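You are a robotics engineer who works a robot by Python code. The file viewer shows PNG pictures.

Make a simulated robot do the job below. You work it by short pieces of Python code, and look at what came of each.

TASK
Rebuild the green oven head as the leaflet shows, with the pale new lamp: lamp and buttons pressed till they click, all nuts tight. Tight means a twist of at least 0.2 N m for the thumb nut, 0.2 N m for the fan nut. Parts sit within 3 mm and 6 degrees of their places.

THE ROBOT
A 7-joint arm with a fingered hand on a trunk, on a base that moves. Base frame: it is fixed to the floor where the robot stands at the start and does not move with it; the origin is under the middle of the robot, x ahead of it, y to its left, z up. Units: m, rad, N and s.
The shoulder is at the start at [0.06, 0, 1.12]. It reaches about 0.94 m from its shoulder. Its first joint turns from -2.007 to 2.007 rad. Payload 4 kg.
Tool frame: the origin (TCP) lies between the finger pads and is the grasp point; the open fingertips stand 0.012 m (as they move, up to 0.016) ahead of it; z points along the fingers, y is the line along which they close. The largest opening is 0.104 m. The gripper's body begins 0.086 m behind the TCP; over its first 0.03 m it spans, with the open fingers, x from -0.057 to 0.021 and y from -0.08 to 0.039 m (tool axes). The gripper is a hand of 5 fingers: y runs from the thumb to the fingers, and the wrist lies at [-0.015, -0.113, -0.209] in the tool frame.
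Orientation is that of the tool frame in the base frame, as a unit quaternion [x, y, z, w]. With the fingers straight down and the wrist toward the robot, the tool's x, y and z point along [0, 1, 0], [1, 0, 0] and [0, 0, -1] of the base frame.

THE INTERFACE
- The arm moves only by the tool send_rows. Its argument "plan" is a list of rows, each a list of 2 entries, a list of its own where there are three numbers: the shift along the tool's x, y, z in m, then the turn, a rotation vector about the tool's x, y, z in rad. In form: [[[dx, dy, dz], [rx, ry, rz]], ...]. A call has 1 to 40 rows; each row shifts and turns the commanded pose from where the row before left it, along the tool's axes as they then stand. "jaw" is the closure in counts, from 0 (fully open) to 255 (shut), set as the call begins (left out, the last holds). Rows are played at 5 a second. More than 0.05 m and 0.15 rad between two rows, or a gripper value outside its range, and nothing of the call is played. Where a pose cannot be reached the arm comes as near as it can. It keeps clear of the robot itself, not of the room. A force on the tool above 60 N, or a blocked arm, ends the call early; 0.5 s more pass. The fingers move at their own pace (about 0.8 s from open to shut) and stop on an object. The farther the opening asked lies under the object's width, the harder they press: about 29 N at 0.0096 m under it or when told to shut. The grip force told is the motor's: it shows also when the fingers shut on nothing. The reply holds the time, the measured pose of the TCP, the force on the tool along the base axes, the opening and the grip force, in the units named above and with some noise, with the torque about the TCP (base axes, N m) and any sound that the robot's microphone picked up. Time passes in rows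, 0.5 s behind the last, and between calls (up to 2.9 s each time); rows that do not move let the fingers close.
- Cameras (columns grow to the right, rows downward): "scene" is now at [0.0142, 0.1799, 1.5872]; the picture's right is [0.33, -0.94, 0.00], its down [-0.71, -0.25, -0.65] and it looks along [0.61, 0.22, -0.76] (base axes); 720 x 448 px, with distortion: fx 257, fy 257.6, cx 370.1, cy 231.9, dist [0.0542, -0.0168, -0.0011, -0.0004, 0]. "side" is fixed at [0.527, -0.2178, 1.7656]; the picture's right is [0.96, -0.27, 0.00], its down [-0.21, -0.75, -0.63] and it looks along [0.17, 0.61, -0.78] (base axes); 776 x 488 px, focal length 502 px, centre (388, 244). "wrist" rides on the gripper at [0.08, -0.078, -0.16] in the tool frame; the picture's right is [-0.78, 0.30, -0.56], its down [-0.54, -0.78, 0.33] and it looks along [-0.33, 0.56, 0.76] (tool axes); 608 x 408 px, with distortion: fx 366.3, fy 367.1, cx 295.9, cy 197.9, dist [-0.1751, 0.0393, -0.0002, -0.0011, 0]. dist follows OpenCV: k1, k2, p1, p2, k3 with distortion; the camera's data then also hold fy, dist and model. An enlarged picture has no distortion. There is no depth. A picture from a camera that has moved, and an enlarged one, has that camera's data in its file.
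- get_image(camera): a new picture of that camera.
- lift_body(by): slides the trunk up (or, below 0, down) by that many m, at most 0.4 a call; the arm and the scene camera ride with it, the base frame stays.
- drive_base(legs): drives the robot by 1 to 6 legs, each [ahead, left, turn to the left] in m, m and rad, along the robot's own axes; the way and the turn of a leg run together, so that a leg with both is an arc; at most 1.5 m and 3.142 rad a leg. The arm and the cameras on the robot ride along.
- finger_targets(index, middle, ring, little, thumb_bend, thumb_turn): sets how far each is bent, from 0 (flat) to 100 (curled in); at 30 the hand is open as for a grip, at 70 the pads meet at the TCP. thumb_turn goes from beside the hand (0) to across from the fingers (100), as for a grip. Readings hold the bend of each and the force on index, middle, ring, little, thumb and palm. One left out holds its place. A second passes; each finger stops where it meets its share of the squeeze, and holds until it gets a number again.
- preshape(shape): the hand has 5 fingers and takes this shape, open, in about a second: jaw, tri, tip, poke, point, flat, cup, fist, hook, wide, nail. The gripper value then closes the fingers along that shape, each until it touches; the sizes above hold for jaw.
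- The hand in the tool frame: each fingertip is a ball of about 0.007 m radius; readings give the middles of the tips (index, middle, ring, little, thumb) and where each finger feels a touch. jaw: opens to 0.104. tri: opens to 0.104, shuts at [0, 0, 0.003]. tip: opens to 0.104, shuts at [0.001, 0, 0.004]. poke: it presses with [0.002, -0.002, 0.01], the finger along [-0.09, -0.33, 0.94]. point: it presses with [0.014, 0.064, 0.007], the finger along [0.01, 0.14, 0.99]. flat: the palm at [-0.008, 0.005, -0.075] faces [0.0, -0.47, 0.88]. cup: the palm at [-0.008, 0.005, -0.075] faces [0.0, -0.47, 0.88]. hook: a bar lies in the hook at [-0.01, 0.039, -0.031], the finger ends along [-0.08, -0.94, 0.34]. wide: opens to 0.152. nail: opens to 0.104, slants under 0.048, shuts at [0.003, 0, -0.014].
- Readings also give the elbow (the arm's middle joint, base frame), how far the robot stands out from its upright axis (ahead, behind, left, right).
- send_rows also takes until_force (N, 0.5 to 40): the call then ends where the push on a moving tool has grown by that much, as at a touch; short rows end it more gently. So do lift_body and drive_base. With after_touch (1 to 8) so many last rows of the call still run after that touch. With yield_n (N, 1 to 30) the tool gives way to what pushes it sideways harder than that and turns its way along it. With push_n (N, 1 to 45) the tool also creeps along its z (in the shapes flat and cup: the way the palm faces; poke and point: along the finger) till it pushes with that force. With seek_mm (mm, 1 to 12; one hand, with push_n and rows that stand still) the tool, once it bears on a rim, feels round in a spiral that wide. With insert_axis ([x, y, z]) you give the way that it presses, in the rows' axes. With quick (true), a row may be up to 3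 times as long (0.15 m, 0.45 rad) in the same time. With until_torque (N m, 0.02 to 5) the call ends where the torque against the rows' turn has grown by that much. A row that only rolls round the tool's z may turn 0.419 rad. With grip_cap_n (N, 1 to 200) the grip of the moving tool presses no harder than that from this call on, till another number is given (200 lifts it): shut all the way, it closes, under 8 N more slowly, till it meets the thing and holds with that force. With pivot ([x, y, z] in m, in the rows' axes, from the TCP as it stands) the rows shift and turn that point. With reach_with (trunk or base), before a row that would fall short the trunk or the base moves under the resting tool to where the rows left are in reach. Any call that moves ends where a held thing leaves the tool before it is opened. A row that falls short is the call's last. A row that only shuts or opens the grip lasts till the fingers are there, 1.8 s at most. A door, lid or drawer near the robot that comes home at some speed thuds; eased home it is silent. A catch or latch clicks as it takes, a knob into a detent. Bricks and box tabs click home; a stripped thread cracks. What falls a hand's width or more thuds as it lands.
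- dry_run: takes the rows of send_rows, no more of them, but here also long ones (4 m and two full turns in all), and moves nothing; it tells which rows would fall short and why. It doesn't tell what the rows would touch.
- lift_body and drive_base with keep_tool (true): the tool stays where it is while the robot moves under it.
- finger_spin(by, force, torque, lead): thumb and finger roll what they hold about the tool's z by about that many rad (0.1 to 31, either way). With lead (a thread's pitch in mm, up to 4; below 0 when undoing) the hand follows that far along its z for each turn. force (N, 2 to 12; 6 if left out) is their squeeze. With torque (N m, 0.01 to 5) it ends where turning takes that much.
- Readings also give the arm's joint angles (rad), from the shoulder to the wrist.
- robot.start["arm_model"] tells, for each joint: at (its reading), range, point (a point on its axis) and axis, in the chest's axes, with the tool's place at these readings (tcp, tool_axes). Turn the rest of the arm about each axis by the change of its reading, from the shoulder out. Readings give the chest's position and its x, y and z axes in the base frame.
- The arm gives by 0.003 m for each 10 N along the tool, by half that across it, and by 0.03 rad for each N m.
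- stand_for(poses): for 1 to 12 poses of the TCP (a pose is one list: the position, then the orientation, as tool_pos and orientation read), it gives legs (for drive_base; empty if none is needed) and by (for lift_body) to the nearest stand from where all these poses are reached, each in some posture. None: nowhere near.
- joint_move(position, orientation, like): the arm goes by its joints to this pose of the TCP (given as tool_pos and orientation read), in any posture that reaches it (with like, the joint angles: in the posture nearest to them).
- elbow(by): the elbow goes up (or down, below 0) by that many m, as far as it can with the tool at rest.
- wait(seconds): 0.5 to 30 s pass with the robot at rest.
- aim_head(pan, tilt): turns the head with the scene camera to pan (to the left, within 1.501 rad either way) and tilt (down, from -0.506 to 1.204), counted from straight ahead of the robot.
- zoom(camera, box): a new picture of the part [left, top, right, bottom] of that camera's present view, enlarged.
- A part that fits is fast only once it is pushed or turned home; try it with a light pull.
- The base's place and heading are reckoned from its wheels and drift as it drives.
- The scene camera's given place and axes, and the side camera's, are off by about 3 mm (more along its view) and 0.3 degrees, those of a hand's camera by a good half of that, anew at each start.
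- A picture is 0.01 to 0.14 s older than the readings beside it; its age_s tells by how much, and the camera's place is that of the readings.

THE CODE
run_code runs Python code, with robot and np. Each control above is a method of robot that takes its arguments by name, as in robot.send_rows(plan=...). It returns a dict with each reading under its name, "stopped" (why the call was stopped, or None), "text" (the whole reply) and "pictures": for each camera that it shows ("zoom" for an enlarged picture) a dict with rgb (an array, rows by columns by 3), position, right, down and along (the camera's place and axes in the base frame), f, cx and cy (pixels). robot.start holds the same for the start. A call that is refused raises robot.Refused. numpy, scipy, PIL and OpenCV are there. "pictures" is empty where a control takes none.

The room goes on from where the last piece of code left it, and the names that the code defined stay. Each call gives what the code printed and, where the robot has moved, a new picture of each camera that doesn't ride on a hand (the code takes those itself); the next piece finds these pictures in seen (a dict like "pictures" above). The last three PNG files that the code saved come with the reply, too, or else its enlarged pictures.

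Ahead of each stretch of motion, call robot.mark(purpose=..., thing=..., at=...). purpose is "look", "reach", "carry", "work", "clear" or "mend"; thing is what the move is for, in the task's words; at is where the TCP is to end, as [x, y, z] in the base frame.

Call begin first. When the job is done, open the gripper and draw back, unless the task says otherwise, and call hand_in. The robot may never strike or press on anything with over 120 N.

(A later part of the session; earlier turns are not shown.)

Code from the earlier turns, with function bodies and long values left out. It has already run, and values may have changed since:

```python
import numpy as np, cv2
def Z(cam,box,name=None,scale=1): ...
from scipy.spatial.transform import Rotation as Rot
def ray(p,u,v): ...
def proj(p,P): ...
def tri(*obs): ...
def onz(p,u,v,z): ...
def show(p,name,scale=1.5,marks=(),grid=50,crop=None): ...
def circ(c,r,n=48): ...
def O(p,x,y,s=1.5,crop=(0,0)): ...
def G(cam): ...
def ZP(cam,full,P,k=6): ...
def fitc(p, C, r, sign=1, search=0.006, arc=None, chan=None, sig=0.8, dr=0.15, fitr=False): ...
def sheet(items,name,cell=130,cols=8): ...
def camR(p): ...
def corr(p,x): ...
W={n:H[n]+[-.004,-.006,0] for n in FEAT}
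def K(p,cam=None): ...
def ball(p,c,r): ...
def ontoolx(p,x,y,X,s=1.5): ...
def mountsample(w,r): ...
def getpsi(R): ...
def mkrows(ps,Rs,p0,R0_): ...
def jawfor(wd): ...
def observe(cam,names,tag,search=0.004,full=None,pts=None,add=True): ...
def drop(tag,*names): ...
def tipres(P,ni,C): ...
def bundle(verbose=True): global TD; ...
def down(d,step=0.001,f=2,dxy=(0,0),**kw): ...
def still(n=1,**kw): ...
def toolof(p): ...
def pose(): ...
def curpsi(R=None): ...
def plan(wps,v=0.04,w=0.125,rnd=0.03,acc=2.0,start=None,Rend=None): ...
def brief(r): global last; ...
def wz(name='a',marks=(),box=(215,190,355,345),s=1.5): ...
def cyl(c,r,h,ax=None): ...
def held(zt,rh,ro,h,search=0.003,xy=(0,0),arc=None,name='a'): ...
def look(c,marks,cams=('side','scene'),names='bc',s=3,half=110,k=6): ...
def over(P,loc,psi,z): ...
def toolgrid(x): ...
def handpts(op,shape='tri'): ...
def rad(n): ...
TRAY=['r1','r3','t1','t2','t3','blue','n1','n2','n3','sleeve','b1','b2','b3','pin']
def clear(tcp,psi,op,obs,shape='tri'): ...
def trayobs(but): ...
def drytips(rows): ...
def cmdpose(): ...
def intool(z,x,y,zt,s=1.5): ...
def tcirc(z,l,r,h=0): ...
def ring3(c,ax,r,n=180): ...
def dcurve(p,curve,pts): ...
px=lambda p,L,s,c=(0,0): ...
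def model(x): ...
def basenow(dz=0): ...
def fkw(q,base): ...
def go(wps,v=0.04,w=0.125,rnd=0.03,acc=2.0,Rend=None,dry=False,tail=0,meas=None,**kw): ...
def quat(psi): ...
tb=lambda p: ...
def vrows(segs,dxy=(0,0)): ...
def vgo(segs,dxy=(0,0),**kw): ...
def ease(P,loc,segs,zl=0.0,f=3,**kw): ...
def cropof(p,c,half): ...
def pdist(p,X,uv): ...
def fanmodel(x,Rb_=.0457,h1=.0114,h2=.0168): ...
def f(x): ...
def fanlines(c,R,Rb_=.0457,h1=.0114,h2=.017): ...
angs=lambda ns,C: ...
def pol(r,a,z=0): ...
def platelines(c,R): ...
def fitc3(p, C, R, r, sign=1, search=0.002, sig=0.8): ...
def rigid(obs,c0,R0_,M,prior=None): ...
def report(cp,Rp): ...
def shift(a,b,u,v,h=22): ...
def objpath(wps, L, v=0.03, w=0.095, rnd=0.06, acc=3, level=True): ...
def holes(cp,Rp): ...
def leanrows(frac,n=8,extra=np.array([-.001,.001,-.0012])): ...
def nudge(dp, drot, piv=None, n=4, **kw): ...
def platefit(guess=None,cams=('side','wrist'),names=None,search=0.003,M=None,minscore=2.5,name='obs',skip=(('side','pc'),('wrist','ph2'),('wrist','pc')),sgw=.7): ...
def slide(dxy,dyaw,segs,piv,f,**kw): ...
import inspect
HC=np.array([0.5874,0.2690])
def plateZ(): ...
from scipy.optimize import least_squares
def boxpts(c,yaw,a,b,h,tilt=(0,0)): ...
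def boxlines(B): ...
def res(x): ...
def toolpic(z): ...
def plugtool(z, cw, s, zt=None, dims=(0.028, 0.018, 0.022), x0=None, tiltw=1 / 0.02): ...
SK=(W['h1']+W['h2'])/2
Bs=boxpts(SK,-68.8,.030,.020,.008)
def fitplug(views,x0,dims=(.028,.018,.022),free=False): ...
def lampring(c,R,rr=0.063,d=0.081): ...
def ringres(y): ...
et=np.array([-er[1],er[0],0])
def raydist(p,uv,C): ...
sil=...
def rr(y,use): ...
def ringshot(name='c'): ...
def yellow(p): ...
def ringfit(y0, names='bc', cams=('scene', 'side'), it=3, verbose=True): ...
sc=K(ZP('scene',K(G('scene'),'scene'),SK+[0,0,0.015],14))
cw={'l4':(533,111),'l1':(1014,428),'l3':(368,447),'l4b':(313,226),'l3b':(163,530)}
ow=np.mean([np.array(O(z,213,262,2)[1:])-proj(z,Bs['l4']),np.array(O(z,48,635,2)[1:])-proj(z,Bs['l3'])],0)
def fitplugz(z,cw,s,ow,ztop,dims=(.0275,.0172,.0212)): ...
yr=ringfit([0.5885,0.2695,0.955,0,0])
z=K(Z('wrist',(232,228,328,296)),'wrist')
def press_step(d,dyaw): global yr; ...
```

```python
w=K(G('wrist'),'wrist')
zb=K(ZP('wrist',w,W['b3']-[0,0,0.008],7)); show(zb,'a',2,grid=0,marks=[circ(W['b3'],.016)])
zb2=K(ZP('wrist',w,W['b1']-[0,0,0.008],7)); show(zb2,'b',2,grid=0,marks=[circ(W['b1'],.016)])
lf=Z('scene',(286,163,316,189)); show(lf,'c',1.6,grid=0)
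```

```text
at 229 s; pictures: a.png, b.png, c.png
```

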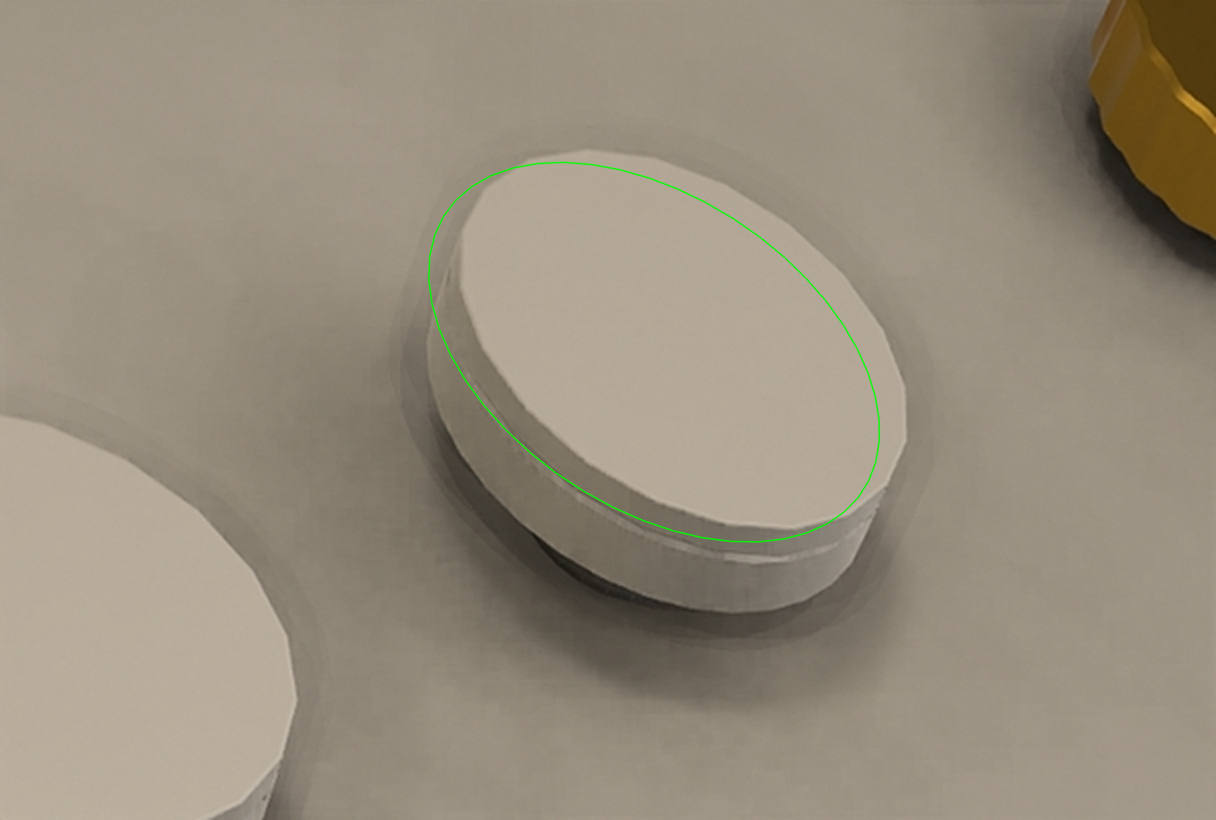

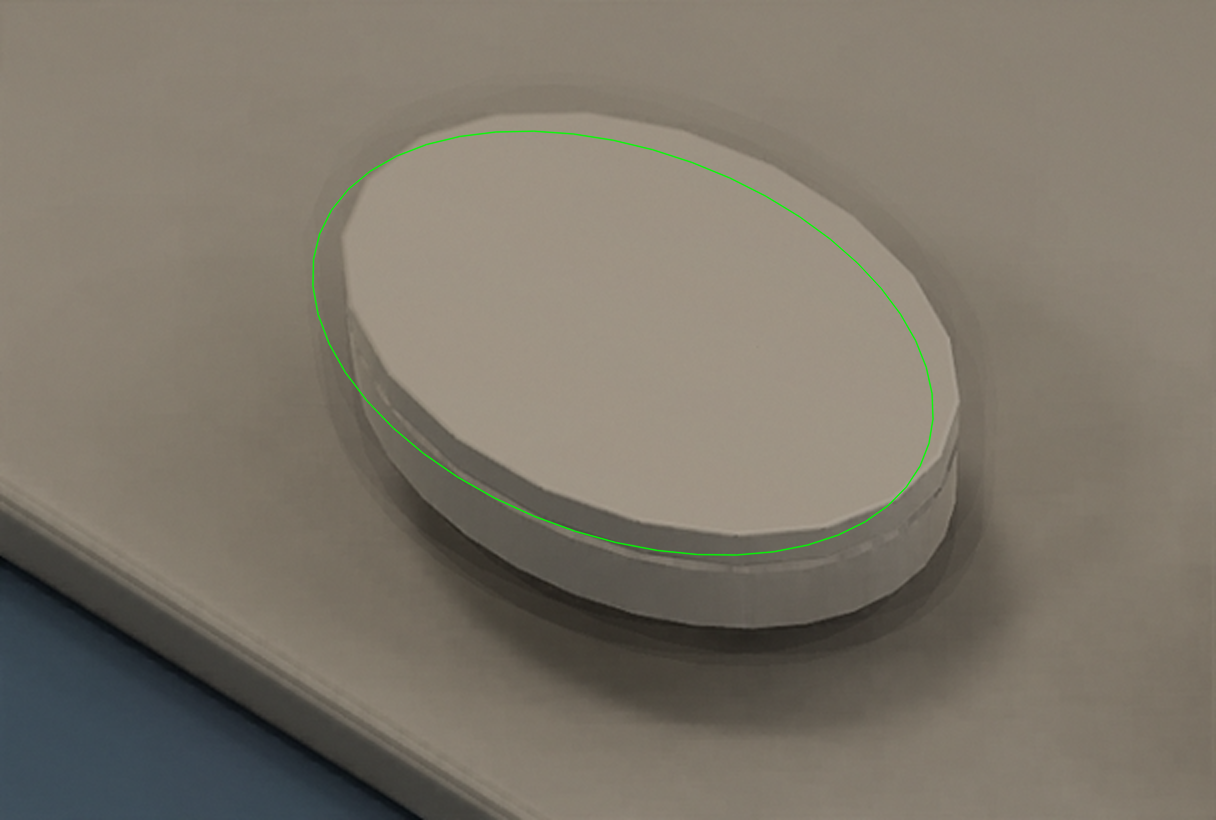

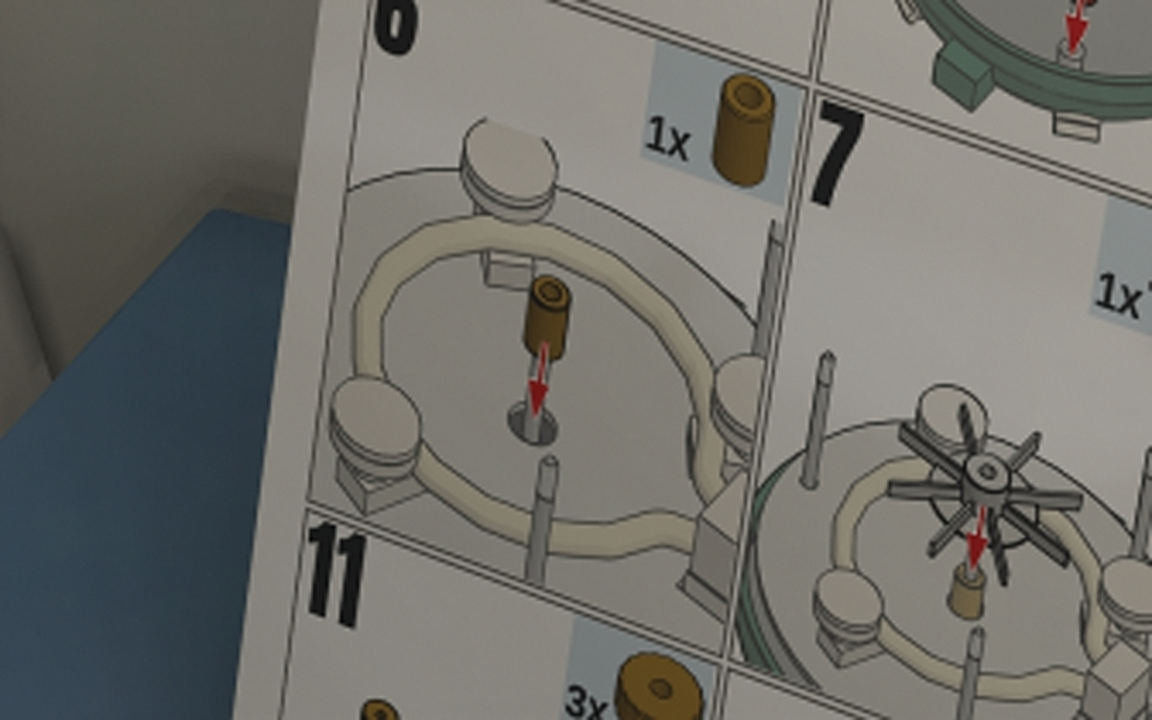

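```python
fsd=K(G('side'),'side'); items=[]
for n in('b1','b2','b3'):
    ps=K(ZP('side',fsd,W[n],10)); pw=K(ZP('wrist',w,W[n],6)); o=[]
    for p in(ps,pw):
        Xc,s_=fitc3(p,W[n],np.eye(3),0.0158,1,0.004); items.append((p,Xc,0.0158,f'{n} {s_:.1f}')); o.append((p,*proj(p,Xc)))
    print(n,W[n],tri(*o),onz(*o[0],0.888))
sheet(items,'a',cols=3,cell=300)
```

```text
b1 [0.8365 0.1765 0.8876] (array([0.8371, 0.1769, 0.8899]), [0.0032866430262994428, 0.0032866430262995035]) [0.841  0.1796 0.888 ]
b2 [0.7986 0.1337 0.888 ] (array([0.7993, 0.1351, 0.8903]), [0.0028238766817102654, 0.0028238766817100637]) [0.8029 0.1371 0.888 ]
b3 [0.804  0.0751 0.8878] (array([0.8046, 0.0765, 0.8899]), [0.0028864381541653804, 0.002886438154165223]) [0.8082 0.0781 0.888 ]
at 229 s; pictures: a.png
```

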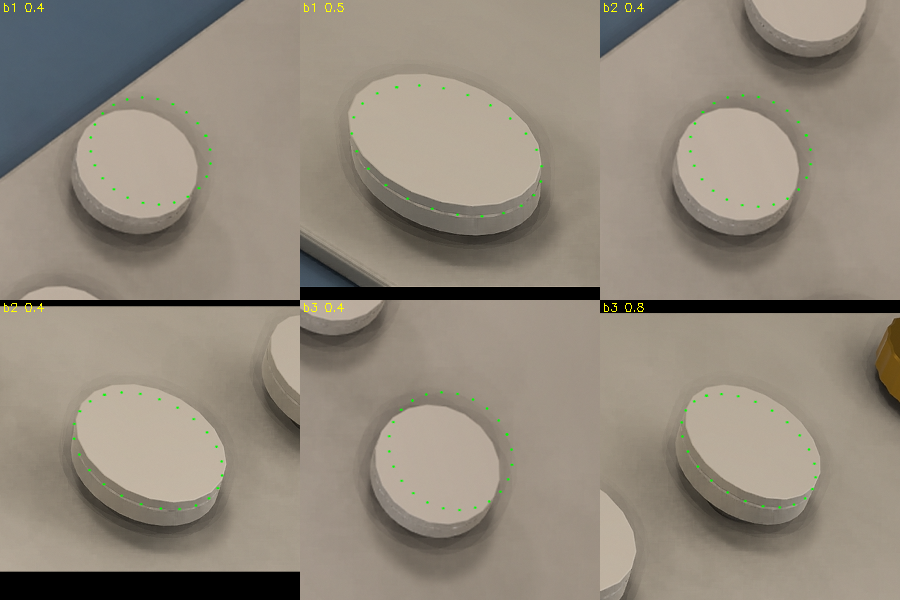

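```python
items=[];BT={}
dw=np.array(O(w,0,0,1)[1:])*0
for n in('b1','b2','b3'):
    ps=K(ZP('side',fsd,W[n],10)); pw=K(ZP('wrist',w,W[n],6)); o=[]
    for p in(ps,pw):
        Xc,s_,rr=fitc(p,W[n],0.0157,-1,0.005,fitr=True); items.append((p,Xc,rr,f'{n} {s_:.1f} {rr*1000:.1f}')); o.append((p,*proj(p,Xc)))
    print(n,W[n],tri(*o),onz(*o[0],0.888)); BT[n]=o
sheet(items,'a',cols=3,cell=300)
# stem from the picture of b3
Xc,s_,rr=fitc(zb,W['b3'],0.0157,-1,0.005,fitr=True)
for ztop in(0.888,0.889,0.890):
    c=onz(zb,*proj(zb,Xc),ztop)
    print(ztop,[round(1000*np.linalg.norm(onz(*O(zb,*uv,2),0.869)[:2]-c[:2]),1) for uv in((545,552),(590,584),(625,599))],'cap lower edge z',[ (lambda o,d:round(float(min(np.linspace(0.87,0.89,201),key=lambda zz:abs(np.linalg.norm((o+d*(zz-o[2])/d[2]-c)[:2])-0.0157))),4))(*ray(*O(zb,*uv,2))) for uv in((540,540),(650,600))])
```

```text
b1 [0.8365 0.1765 0.8876] (array([0.8349, 0.1757, 0.8909]), [5.575306920077646e-05, 5.5753069200476295e-05]) [0.836  0.1771 0.888 ]
b2 [0.7986 0.1337 0.888 ] (array([0.7974, 0.1335, 0.8907]), [2.4914794016227855e-05, 2.4914794016326063e-05]) [0.7983 0.1346 0.888 ]
b3 [0.804  0.0751 0.8878] (array([0.8026, 0.0748, 0.8907]), [7.007333209308555e-05, 7.007333209310027e-05]) [0.8035 0.0757 0.888 ]
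0.888 [np.float64(4.6), np.float64(2.1), np.float64(3.6)] cap lower edge z [0.8879, 0.8878]
0.889 [np.float64(5.3), np.float64(3.2), np.float64(4.4)] cap lower edge z [0.889, 0.8888]
0.89 [np.float64(6.1), np.float64(4.3), np.float64(5.3)] cap lower edge z [0.89, 0.8899]
at 229 s; pictures: a.png
```

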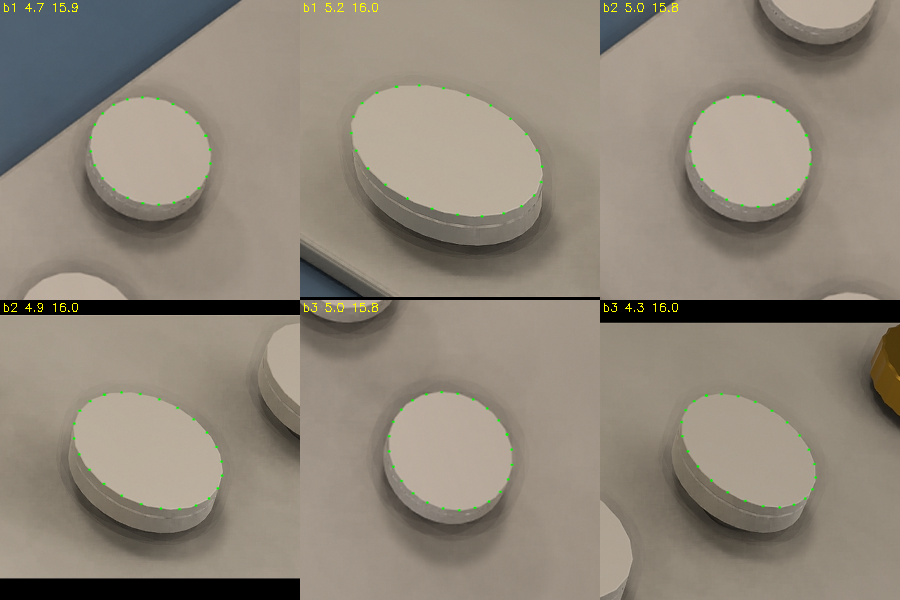

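```python
robot.mark(purpose='work',thing='pale new lamp',at=[0.616,0.1926,0.963])
pc,Rc=cmdpose(); print(pc,last['tool_pos'])
rows=vrows([(-0.0034,0.0017)],(0,0))+[[[0,0,0],[0,0,0]]]*3
r=brief(robot.send_rows(plan=rows))
yr=ringfit(yr[:5])
```

```text
[0.6151 0.1934 0.9619] [0.6163, 0.1926, 0.9623]
t=230.3 p=[0.6162 0.1924 0.9622] psi=-68.9 tilt=[0.015 0.029] F=[0.7, -1.5, -5.7] T=[-0.04, -0.02, -0.03] w=0.0121 gf=27.0 ff=[13.6, 12.4, 0.1, 0.0, 24.2, 0.0]
   ! ['mean force: [1.01, -1.44, -5.4]', 'touch: [[0.0078, 0.0096, 0.0039], [-0.009, 0.008, 0.0044], -, -, [-0.0002, -0.0091, 0.0017]]']
ring [0.5853 0.2685 0.9526] off [-2.1 -0.5] yaw 1.52 tilt [ 0.  -0.1] R 0.0603 n [47, 25] rms 0.77
at 230 s; pictures: scene, side, b.png, c.png
```

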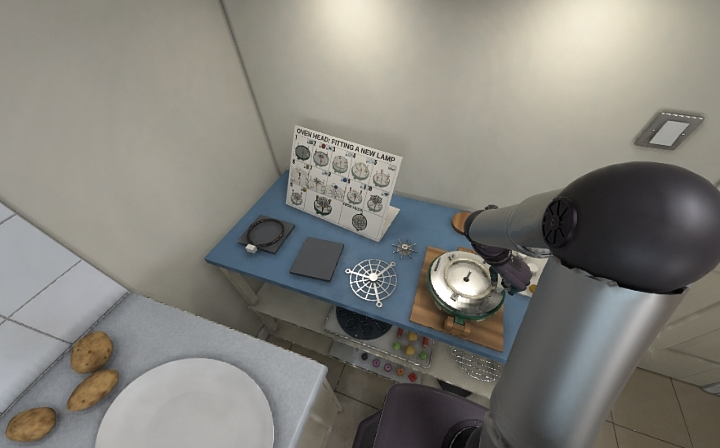

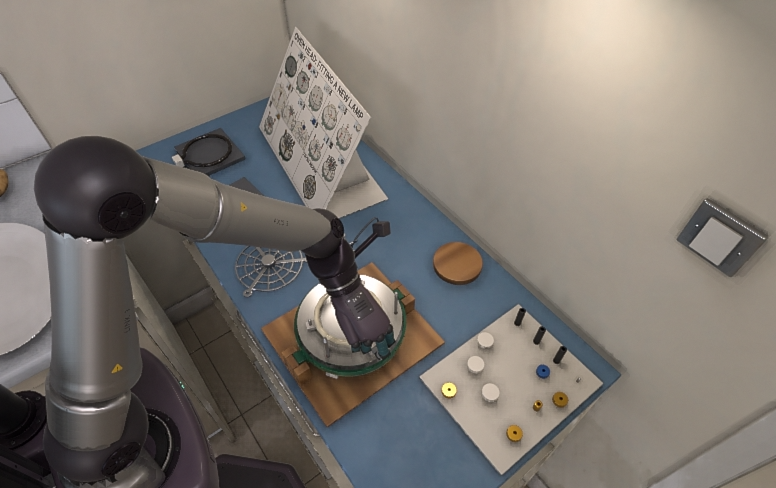

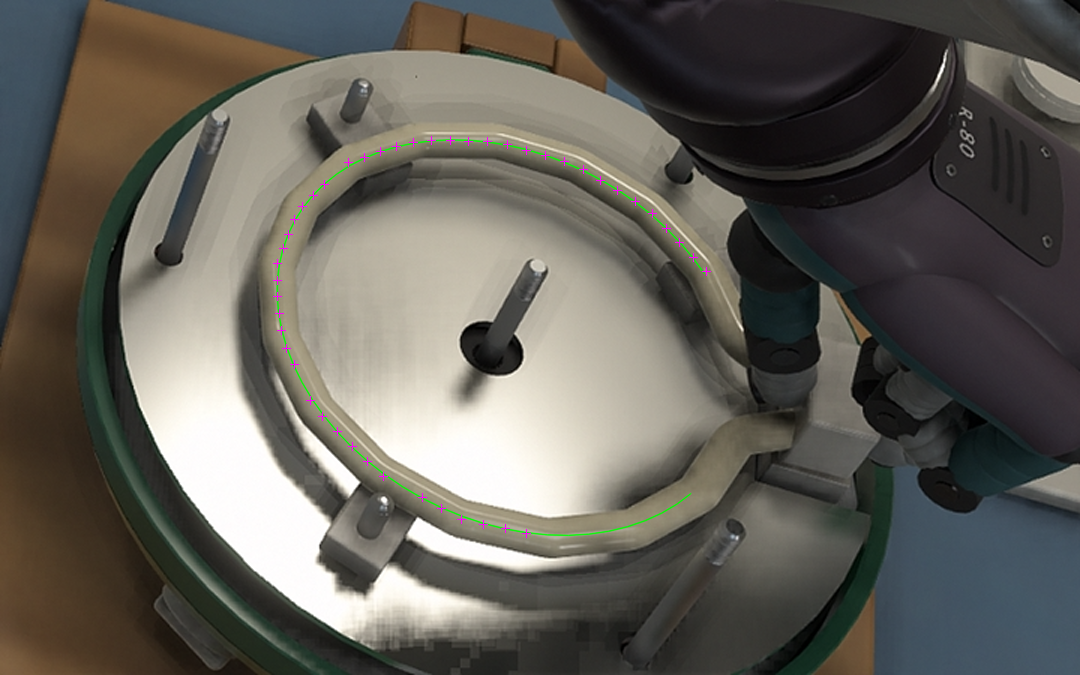

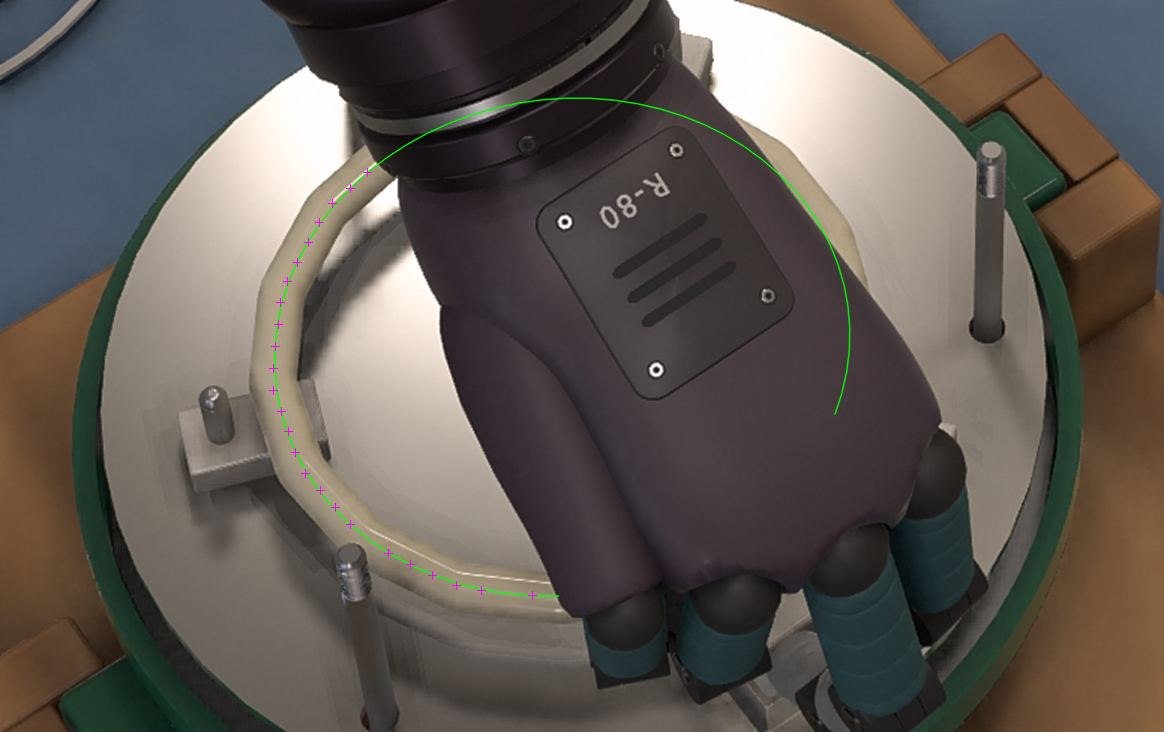

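```python
src=inspect.getsource(ringfit).replace("def ringfit(y0,names='bc',cams=('scene','side'),it=3,verbose=True):","def ringfitP(y0,P,names='',cams=('scene','side'),it=3):").replace("P={c:K(ZP(c,K(G(c),c),[HC[0],HC[1]-0.01,0.955],7 if c=='scene' else 6)) for c in cams}; ","")
exec(src)
ringfitP([0.5845,0.268,0.953,0,0],{'scene':sil['scene'][0],'side':sil['side'][0]})
for i in range(3): ringfit(yr[:5],names='')
s3n=K(ZP('side',K(G('side'),'side'),[HC[0],HC[1]-0.01,0.955],6))
def postline(P,z0=0.94): return np.array([[P[0],P[1],z0],[P[0],P[1],P[2]]])
dH=np.array([-0.0002,-0.0002,0])
show(s3n,'b',1.6,grid=0,marks=[postline(W[n]+dH) for n in('postF','postN')]+[circ(W[n]+dH,.002) for n in('postF','postN')])
s2n=K(ZP('scene',K(G('scene'),'scene'),[HC[0],HC[1]-0.01,0.955],7))
show(s2n,'c',1.7,grid=0,marks=[postline(W[n]+dH) for n in('postL','postN','shaft')]+[circ(W[n]+dH,.002) for n in('postL','postN','shaft')])
```

```text
ring [0.5841 0.2679 0.9526] off [-3.3 -1.1] yaw 2.44 tilt [ 0.1 -0.1] R 0.0603 n [47, 28] rms 0.8
ring [0.5852 0.2685 0.9526] off [-2.2 -0.5] yaw 1.54 tilt [ 0.1 -0.2] R 0.0602 n [49, 26] rms 0.99
ring [0.5852 0.2685 0.9527] off [-2.2 -0.5] yaw 1.55 tilt [ 0.  -0.1] R 0.0603 n [45, 26] rms 0.73
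ring [0.5852 0.2685 0.9526] off [-2.2 -0.5] yaw 1.54 tilt [ 0.2 -0.2] R 0.0602 n [50, 26] rms 0.99
at 230 s; pictures: b.png, c.png
```

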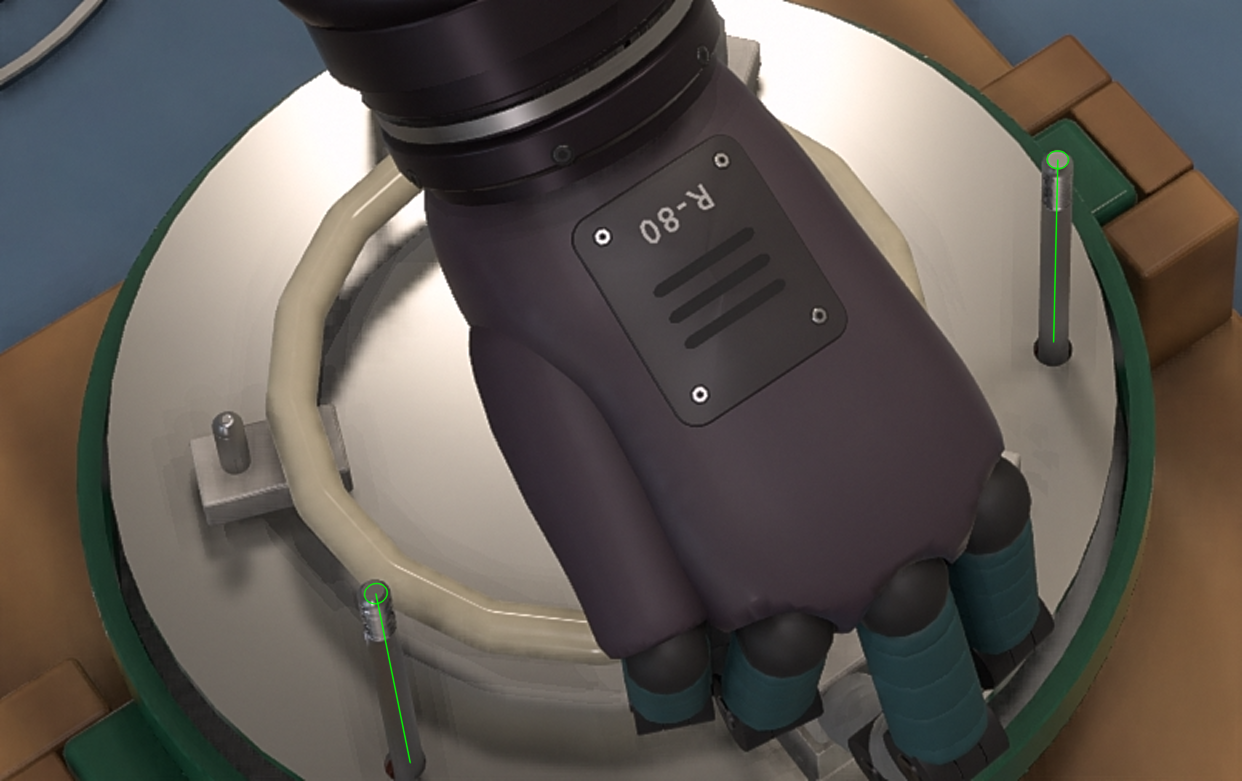

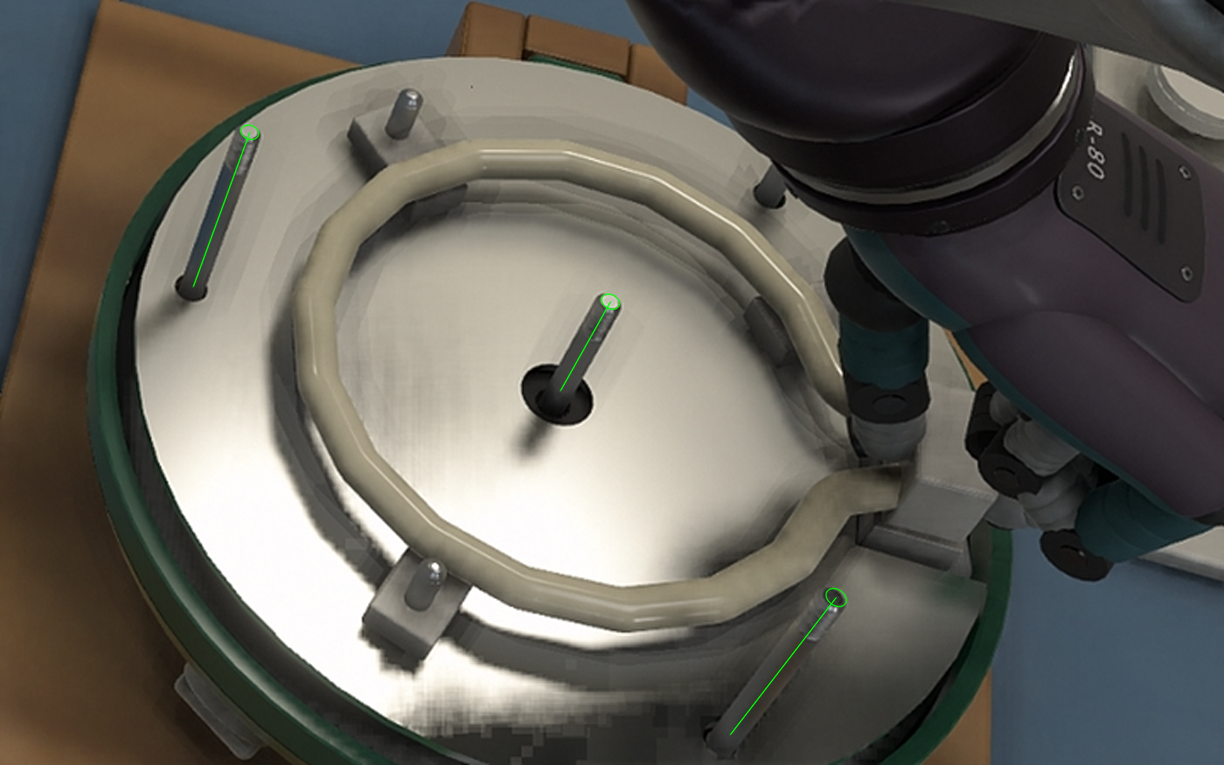

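```python
print(TRAY)
for n in('b1','b2','b3'):
    X,e=tri(*BT[n]); W[n]=onz(*BT[n][0],0.8893); print(n,W[n])
PIN={k:np.array([HC[0]+0.075*np.cos(np.radians(a))-0.0005,HC[1]+0.075*np.sin(np.radians(a)),0.963]) for k,a in(('A',-33.4),('B',61),('C',-179.3))}
print(tri(O(s2n,435,569,1.7),O(s3n,228,420,1.6)),PIN)
```

```text
['r1', 'r3', 't1', 't2', 't3', 'blue', 'n1', 'n2', 'n3', 'sleeve', 'b1', 'b2', 'b3', 'pin']
b1 [0.8356 0.1765 0.8893]
b2 [0.7979 0.1341 0.8893]
b3 [0.8031 0.0753 0.8893]
(array([0.5123, 0.2687, 0.9623]), [0.0004381392276928711, 0.00043813922769285864]) {'A': array([0.6495, 0.2277, 0.963 ]), 'B': array([0.6233, 0.3346, 0.963 ]), 'C': array([0.5119, 0.2681, 0.963 ])}
at 230 s; pictures: none, as the robot has not moved
```

```python
TRAY=[n for n in TRAY if n not in('r1','r3')]
HOBS=[(n,W[n],0.003) for n in('postL','postF','postN','shaft')]+[('plug',np.array([SK[0],SK[1],0.965])+et*d,0.011) for d in(-0.006,0.006)]
for n in('b3','b2','b1'):
    print(n,[(a,clear([W[n][0],W[n][1],0.8877],a,0.046,trayobs(n))[0]) for a in range(-65,51,15)])
for k in 'ACB':
    print(k,[(a,clear([PIN[k][0],PIN[k][1],0.9665],a,0.042,HOBS)[0]) for a in range(-140,71,15)])
```

```text
b3 [(-65, (3.3, 'b2')), (-50, (10.8, 'b2')), (-35, (19.7, 'b2')), (-20, (18.5, 'n1')), (-5, (20.9, 'n1')), (10, (26.8, 'n1')), (25, (24.8, 'b2')), (40, (15.8, 'b2'))]
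b2 [(-65, (-0.4, 'b3')), (-50, (4.1, 'b3')), (-35, (12.2, 'b3')), (-20, (21.5, 'b3')), (-5, (13.0, 'b1')), (10, (4.9, 'b1')), (25, (-0.5, 'b1')), (40, (-1.0, 'b1'))]
b1 [(-65, (20.7, 'b2')), (-50, (27.1, 'b2')), (-35, (30.0, 'b2')), (-20, (29.0, 'b2')), (-5, (20.0, 'b2')), (10, (11.0, 'b2')), (25, (2.9, 'b2')), (40, (-2.5, 'b2'))]
A [(-140, (-9.0, 'postF')), (-125, (-9.3, 'postF')), (-110, (-7.0, 'plug')), (-95, (-2.5, 'plug')), (-80, (5.3, 'plug')), (-65, (13.3, 'plug')), (-50, (21.0, 'plug')), (-35, (22.2, 'shaft')), (-20, (20.0, 'postF')), (-5, (12.0, 'postF')), (10, (2.8, 'postF')), (25, (-6.6, 'postF')), (40, (-8.2, 'postF')), (55, (-7.9, 'plug')), (70, (-6.5, 'postF'))]
C [(-140, (38.0, 'shaft')), (-125, (31.9, 'postN')), (-110, (22.1, 'postN')), (-95, (15.6, 'postN')), (-80, (14.5, 'postN')), (-65, (7.0, 'postN')), (-50, (9.8, 'postN')), (-35, (20.2, 'postN')), (-20, (18.2, 'postN')), (-5, (10.9, 'postN')), (10, (11.8, 'postN')), (25, (17.1, 'postN')), (40, (20.3, 'postN')), (55, (27.6, 'postN')), (70, (29.8, 'postN'))]
B [(-140, (16.7, 'postL')), (-125, (9.7, 'postL')), (-110, (11.1, 'postL')), (-95, (16.3, 'postL')), (-80, (19.7, 'postL')), (-65, (27.3, 'postL')), (-50, (28.3, 'postL')), (-35, (19.3, 'postL')), (-20, (14.0, 'postL')), (-5, (14.7, 'postL')), (10, (21.0, 'postL')), (25, (30.4, 'postL')), (40, (27.2, 'shaft')), (55, (22.6, 'shaft')), (70, (23.0, 'shaft'))]
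at 230 s; pictures: none, as the robot has not moved
```

```python
robot.mark(purpose='clear',thing='pale new lamp',at=[0.616,0.192,1.02])
r=still(1,jaw=jawfor(0.028))
robot.mark(purpose='reach',thing='white button 1',at=[float(W['b3'][0]),float(W['b3'][1]),0.888])
tp,Rt=pose(); LOC=np.array([0.0003,0.0012])
r=go([[tp[0],tp[1],1.025,-68.8],over(W['b3'],LOC,-35,0.99),over(W['b3'],LOC,-35,0.912)],v=0.03,rnd=0.035)
def capfit(z,guess,r=0.016,search=0.004):
    Xc,s_,rr=fitc(z,guess,r,-1,search,fitr=True); return Xc,s_,rr
z=K(Z('wrist',(195,215,355,350)),'wrist'); Xc,s_,rr=capfit(z,W['b3']); tp,Rt=pose()
print(Xc,s_,rr,tp,cmdpose()[0])
show(z,'a',1.7,grid=0,marks=[circ(Xc,rr)])
yr=ringfit(yr[:5],names='bc')
```

```text
t=233.0 p=[0.616 0.194 0.963] psi=-68.8 tilt=[0.013 0.031] F=[-0.2, -0.8, -0.3] T=[-0.02, -0.03, 0.0] w=0.0298 gf=0.1 ff=[0.0, 0.1, 0.0, 0.0, 0.0, 0.1]
   ! ['mean force: [0.2, -0.42, -0.64]']
t=236.3 p=[0.8027 0.0753 0.9127] psi=-35.0 tilt=[-0.002 -0.005] F=[0.6, 0.1, -0.5] T=[0.0, 0.02, -0.01] w=0.0298 gf=0.0 ff=[0.0, 0.0, 0.0, 0.0, 0.1, 0.1]
   q [0.147, 0.756, -0.162, 1.637, -0.899, 0.394, 1.508]
[0.8036 0.0751 0.8893] 3.457170524472597 0.015944212666540163 [0.8031 0.0755 0.9127] [0.8021 0.0755 0.9118]
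ring [0.5855 0.2685 0.9524] off [-1.9 -0.5] yaw 1.41 tilt [-0.  0.] R 0.0604 n [47, 24] rms 0.81
at 236 s; pictures: scene, side, a.png, b.png, c.png
```

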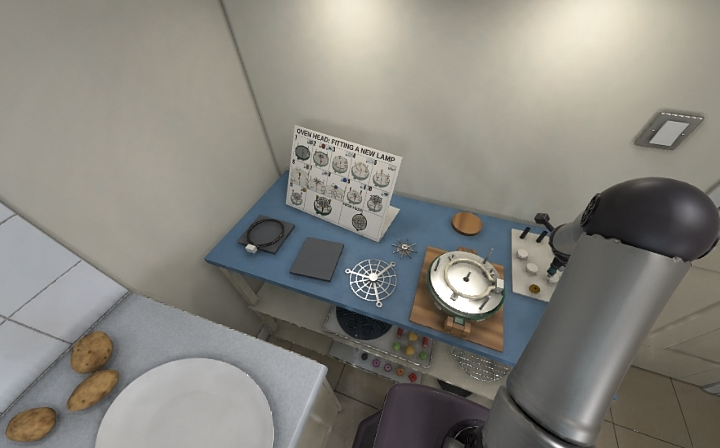

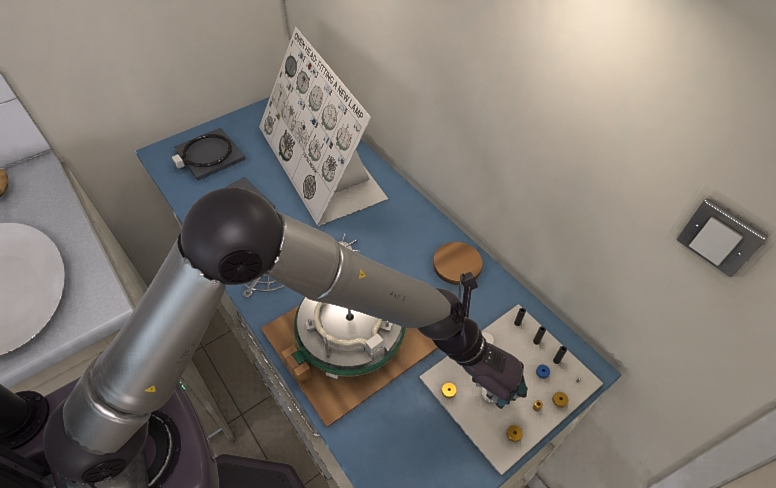

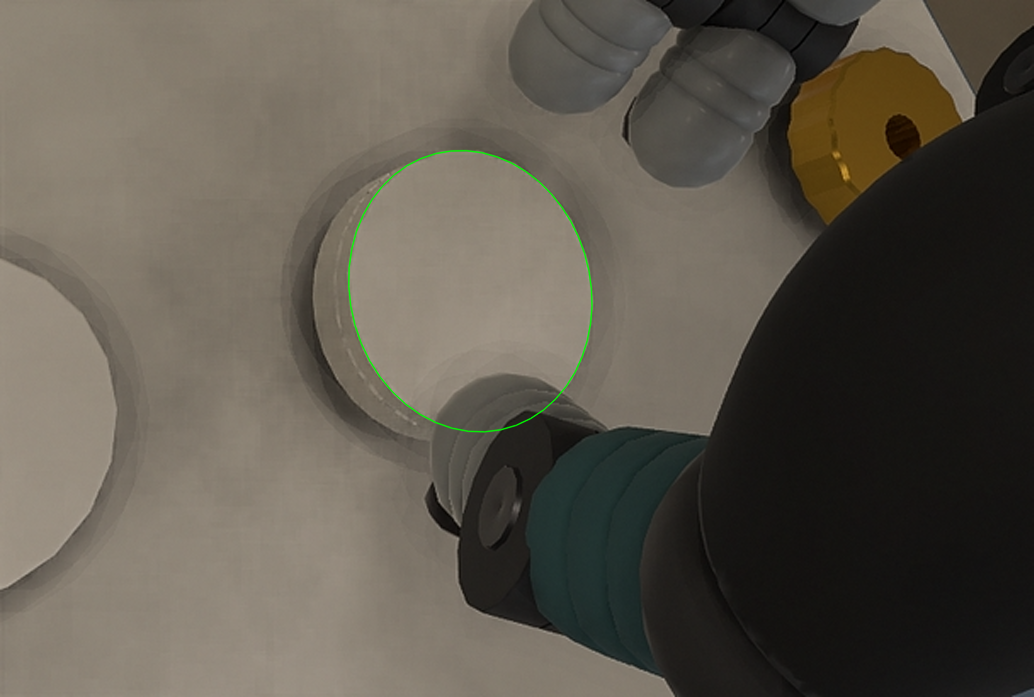

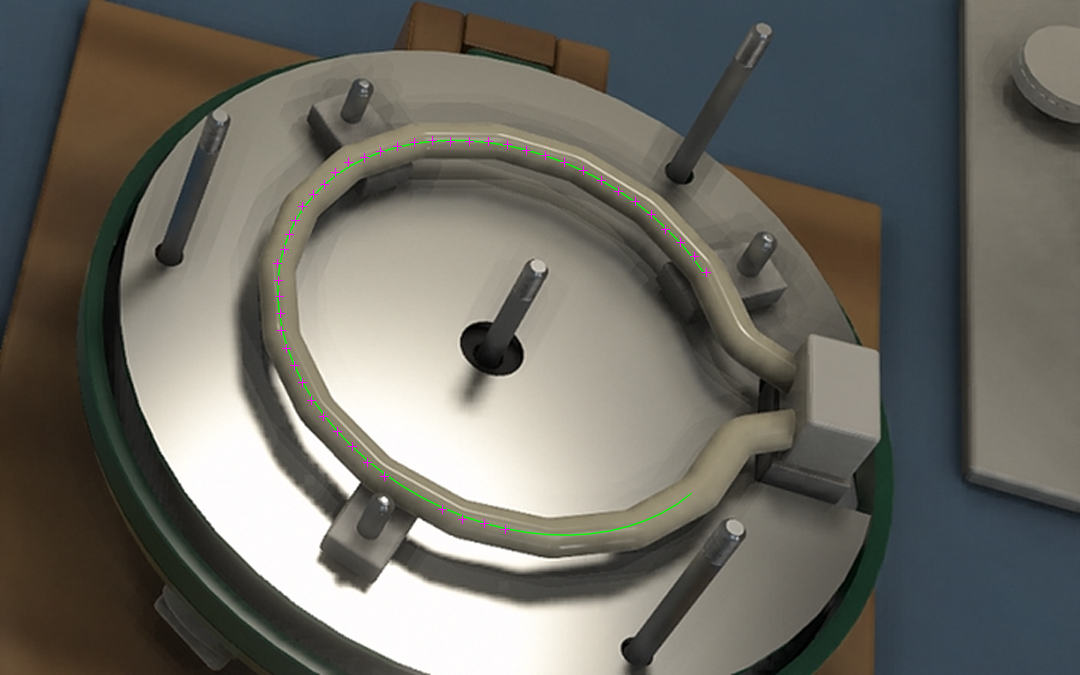

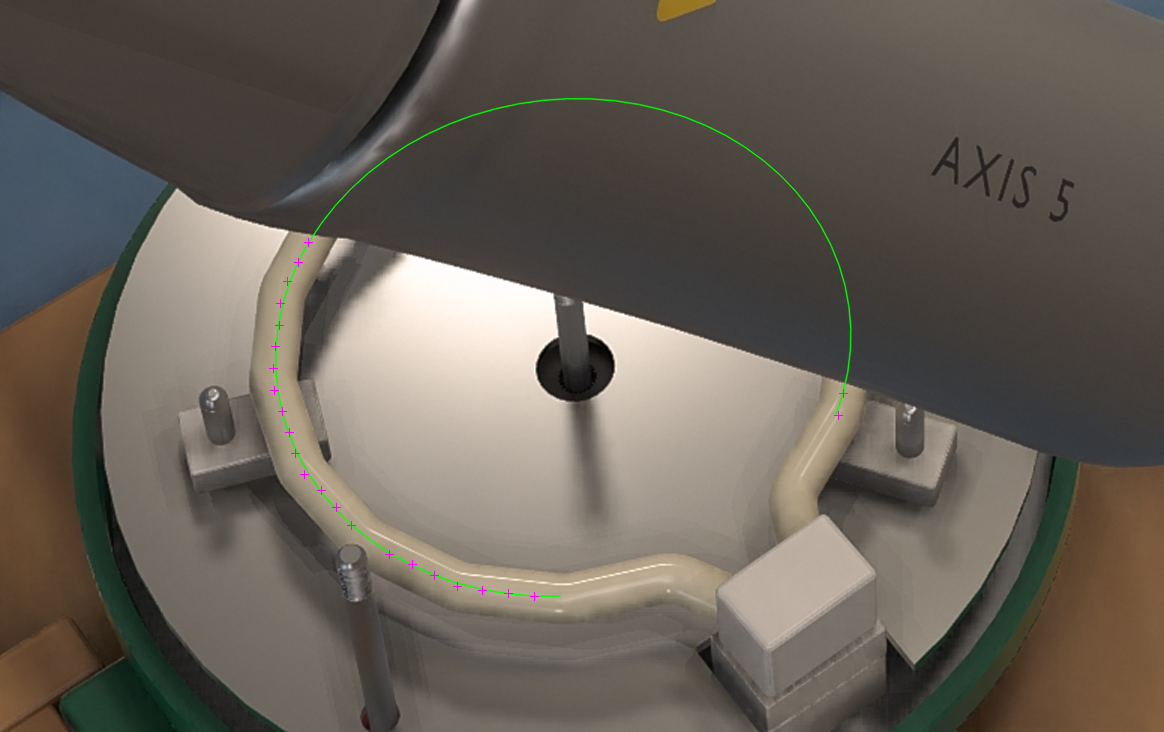

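```python
def zest():
    return np.mean([pose()[0][2],last['tool_pos'][2],cmdpose()[0][2]+0.0005])
def sink(P,loc,zt,jaw=None,f=3,steps=(0.006,0.003)):
    tp,Rt=pose(); err=P[:2]-(tp+Rt@np.r_[loc[:2],0])[:2]; d=zest()-zt; print('err',(err*1000).round(2),'down',round(d*1000,1))
    kw={} if jaw is None else dict(jaw=jaw)
    return vgo([(d-0.005,steps[0]),(0.005,steps[1])],dxy=err,until_force=f,**kw)
r=sink(Xc,LOC,0.8876,jaw=jawfor(0.043))
def capview(guess,name='a'):
    z=K(Z('wrist',(215,195,365,335)),'wrist'); Xc,s_,rr=capfit(z,guess); tp,Rt=pose()
    print('cap',Xc.round(4),round(s_,1),round(rr*1000,2),'in tool',(Rt.T@(Xc-tp)*1000).round(1),'z',tp[2].round(4),last['tool_pos'][2])
    show(z,name,1.7,grid=0,marks=[circ(Xc,rr)]+[ball(z,tp+Rt@np.array(t),.0065) for t in last['fingertips']]); return z,Xc
z,Xc=capview(Xc)
ps=K(ZP('side',K(G('side'),'side'),Xc,12)); tp,Rt=pose(); show(ps,'b',1.3,grid=0,marks=[circ(Xc,.016)]+[ball(ps,tp+Rt@np.array(t),.0065) for t in last['fingertips']])
```

```text
err [-0.58  0.03] down 25.0
t=237.9 p=[0.8019 0.0762 0.8868] psi=-35.0 tilt=[-0.002 -0.005] F=[-0.5, -0.9, 0.5] T=[0.0, -0.01, -0.01] w=0.043 gf=0.1 ff=[0.1, 0.0, 0.1, 0.0, 0.1, 0.1]
cap [0.8033 0.0743 0.8893] 3.8 16.0 in tool [ 0.   0.7 -1.5] z 0.8878 0.8868
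at 238 s; pictures: scene, side, a.png, b.png
```

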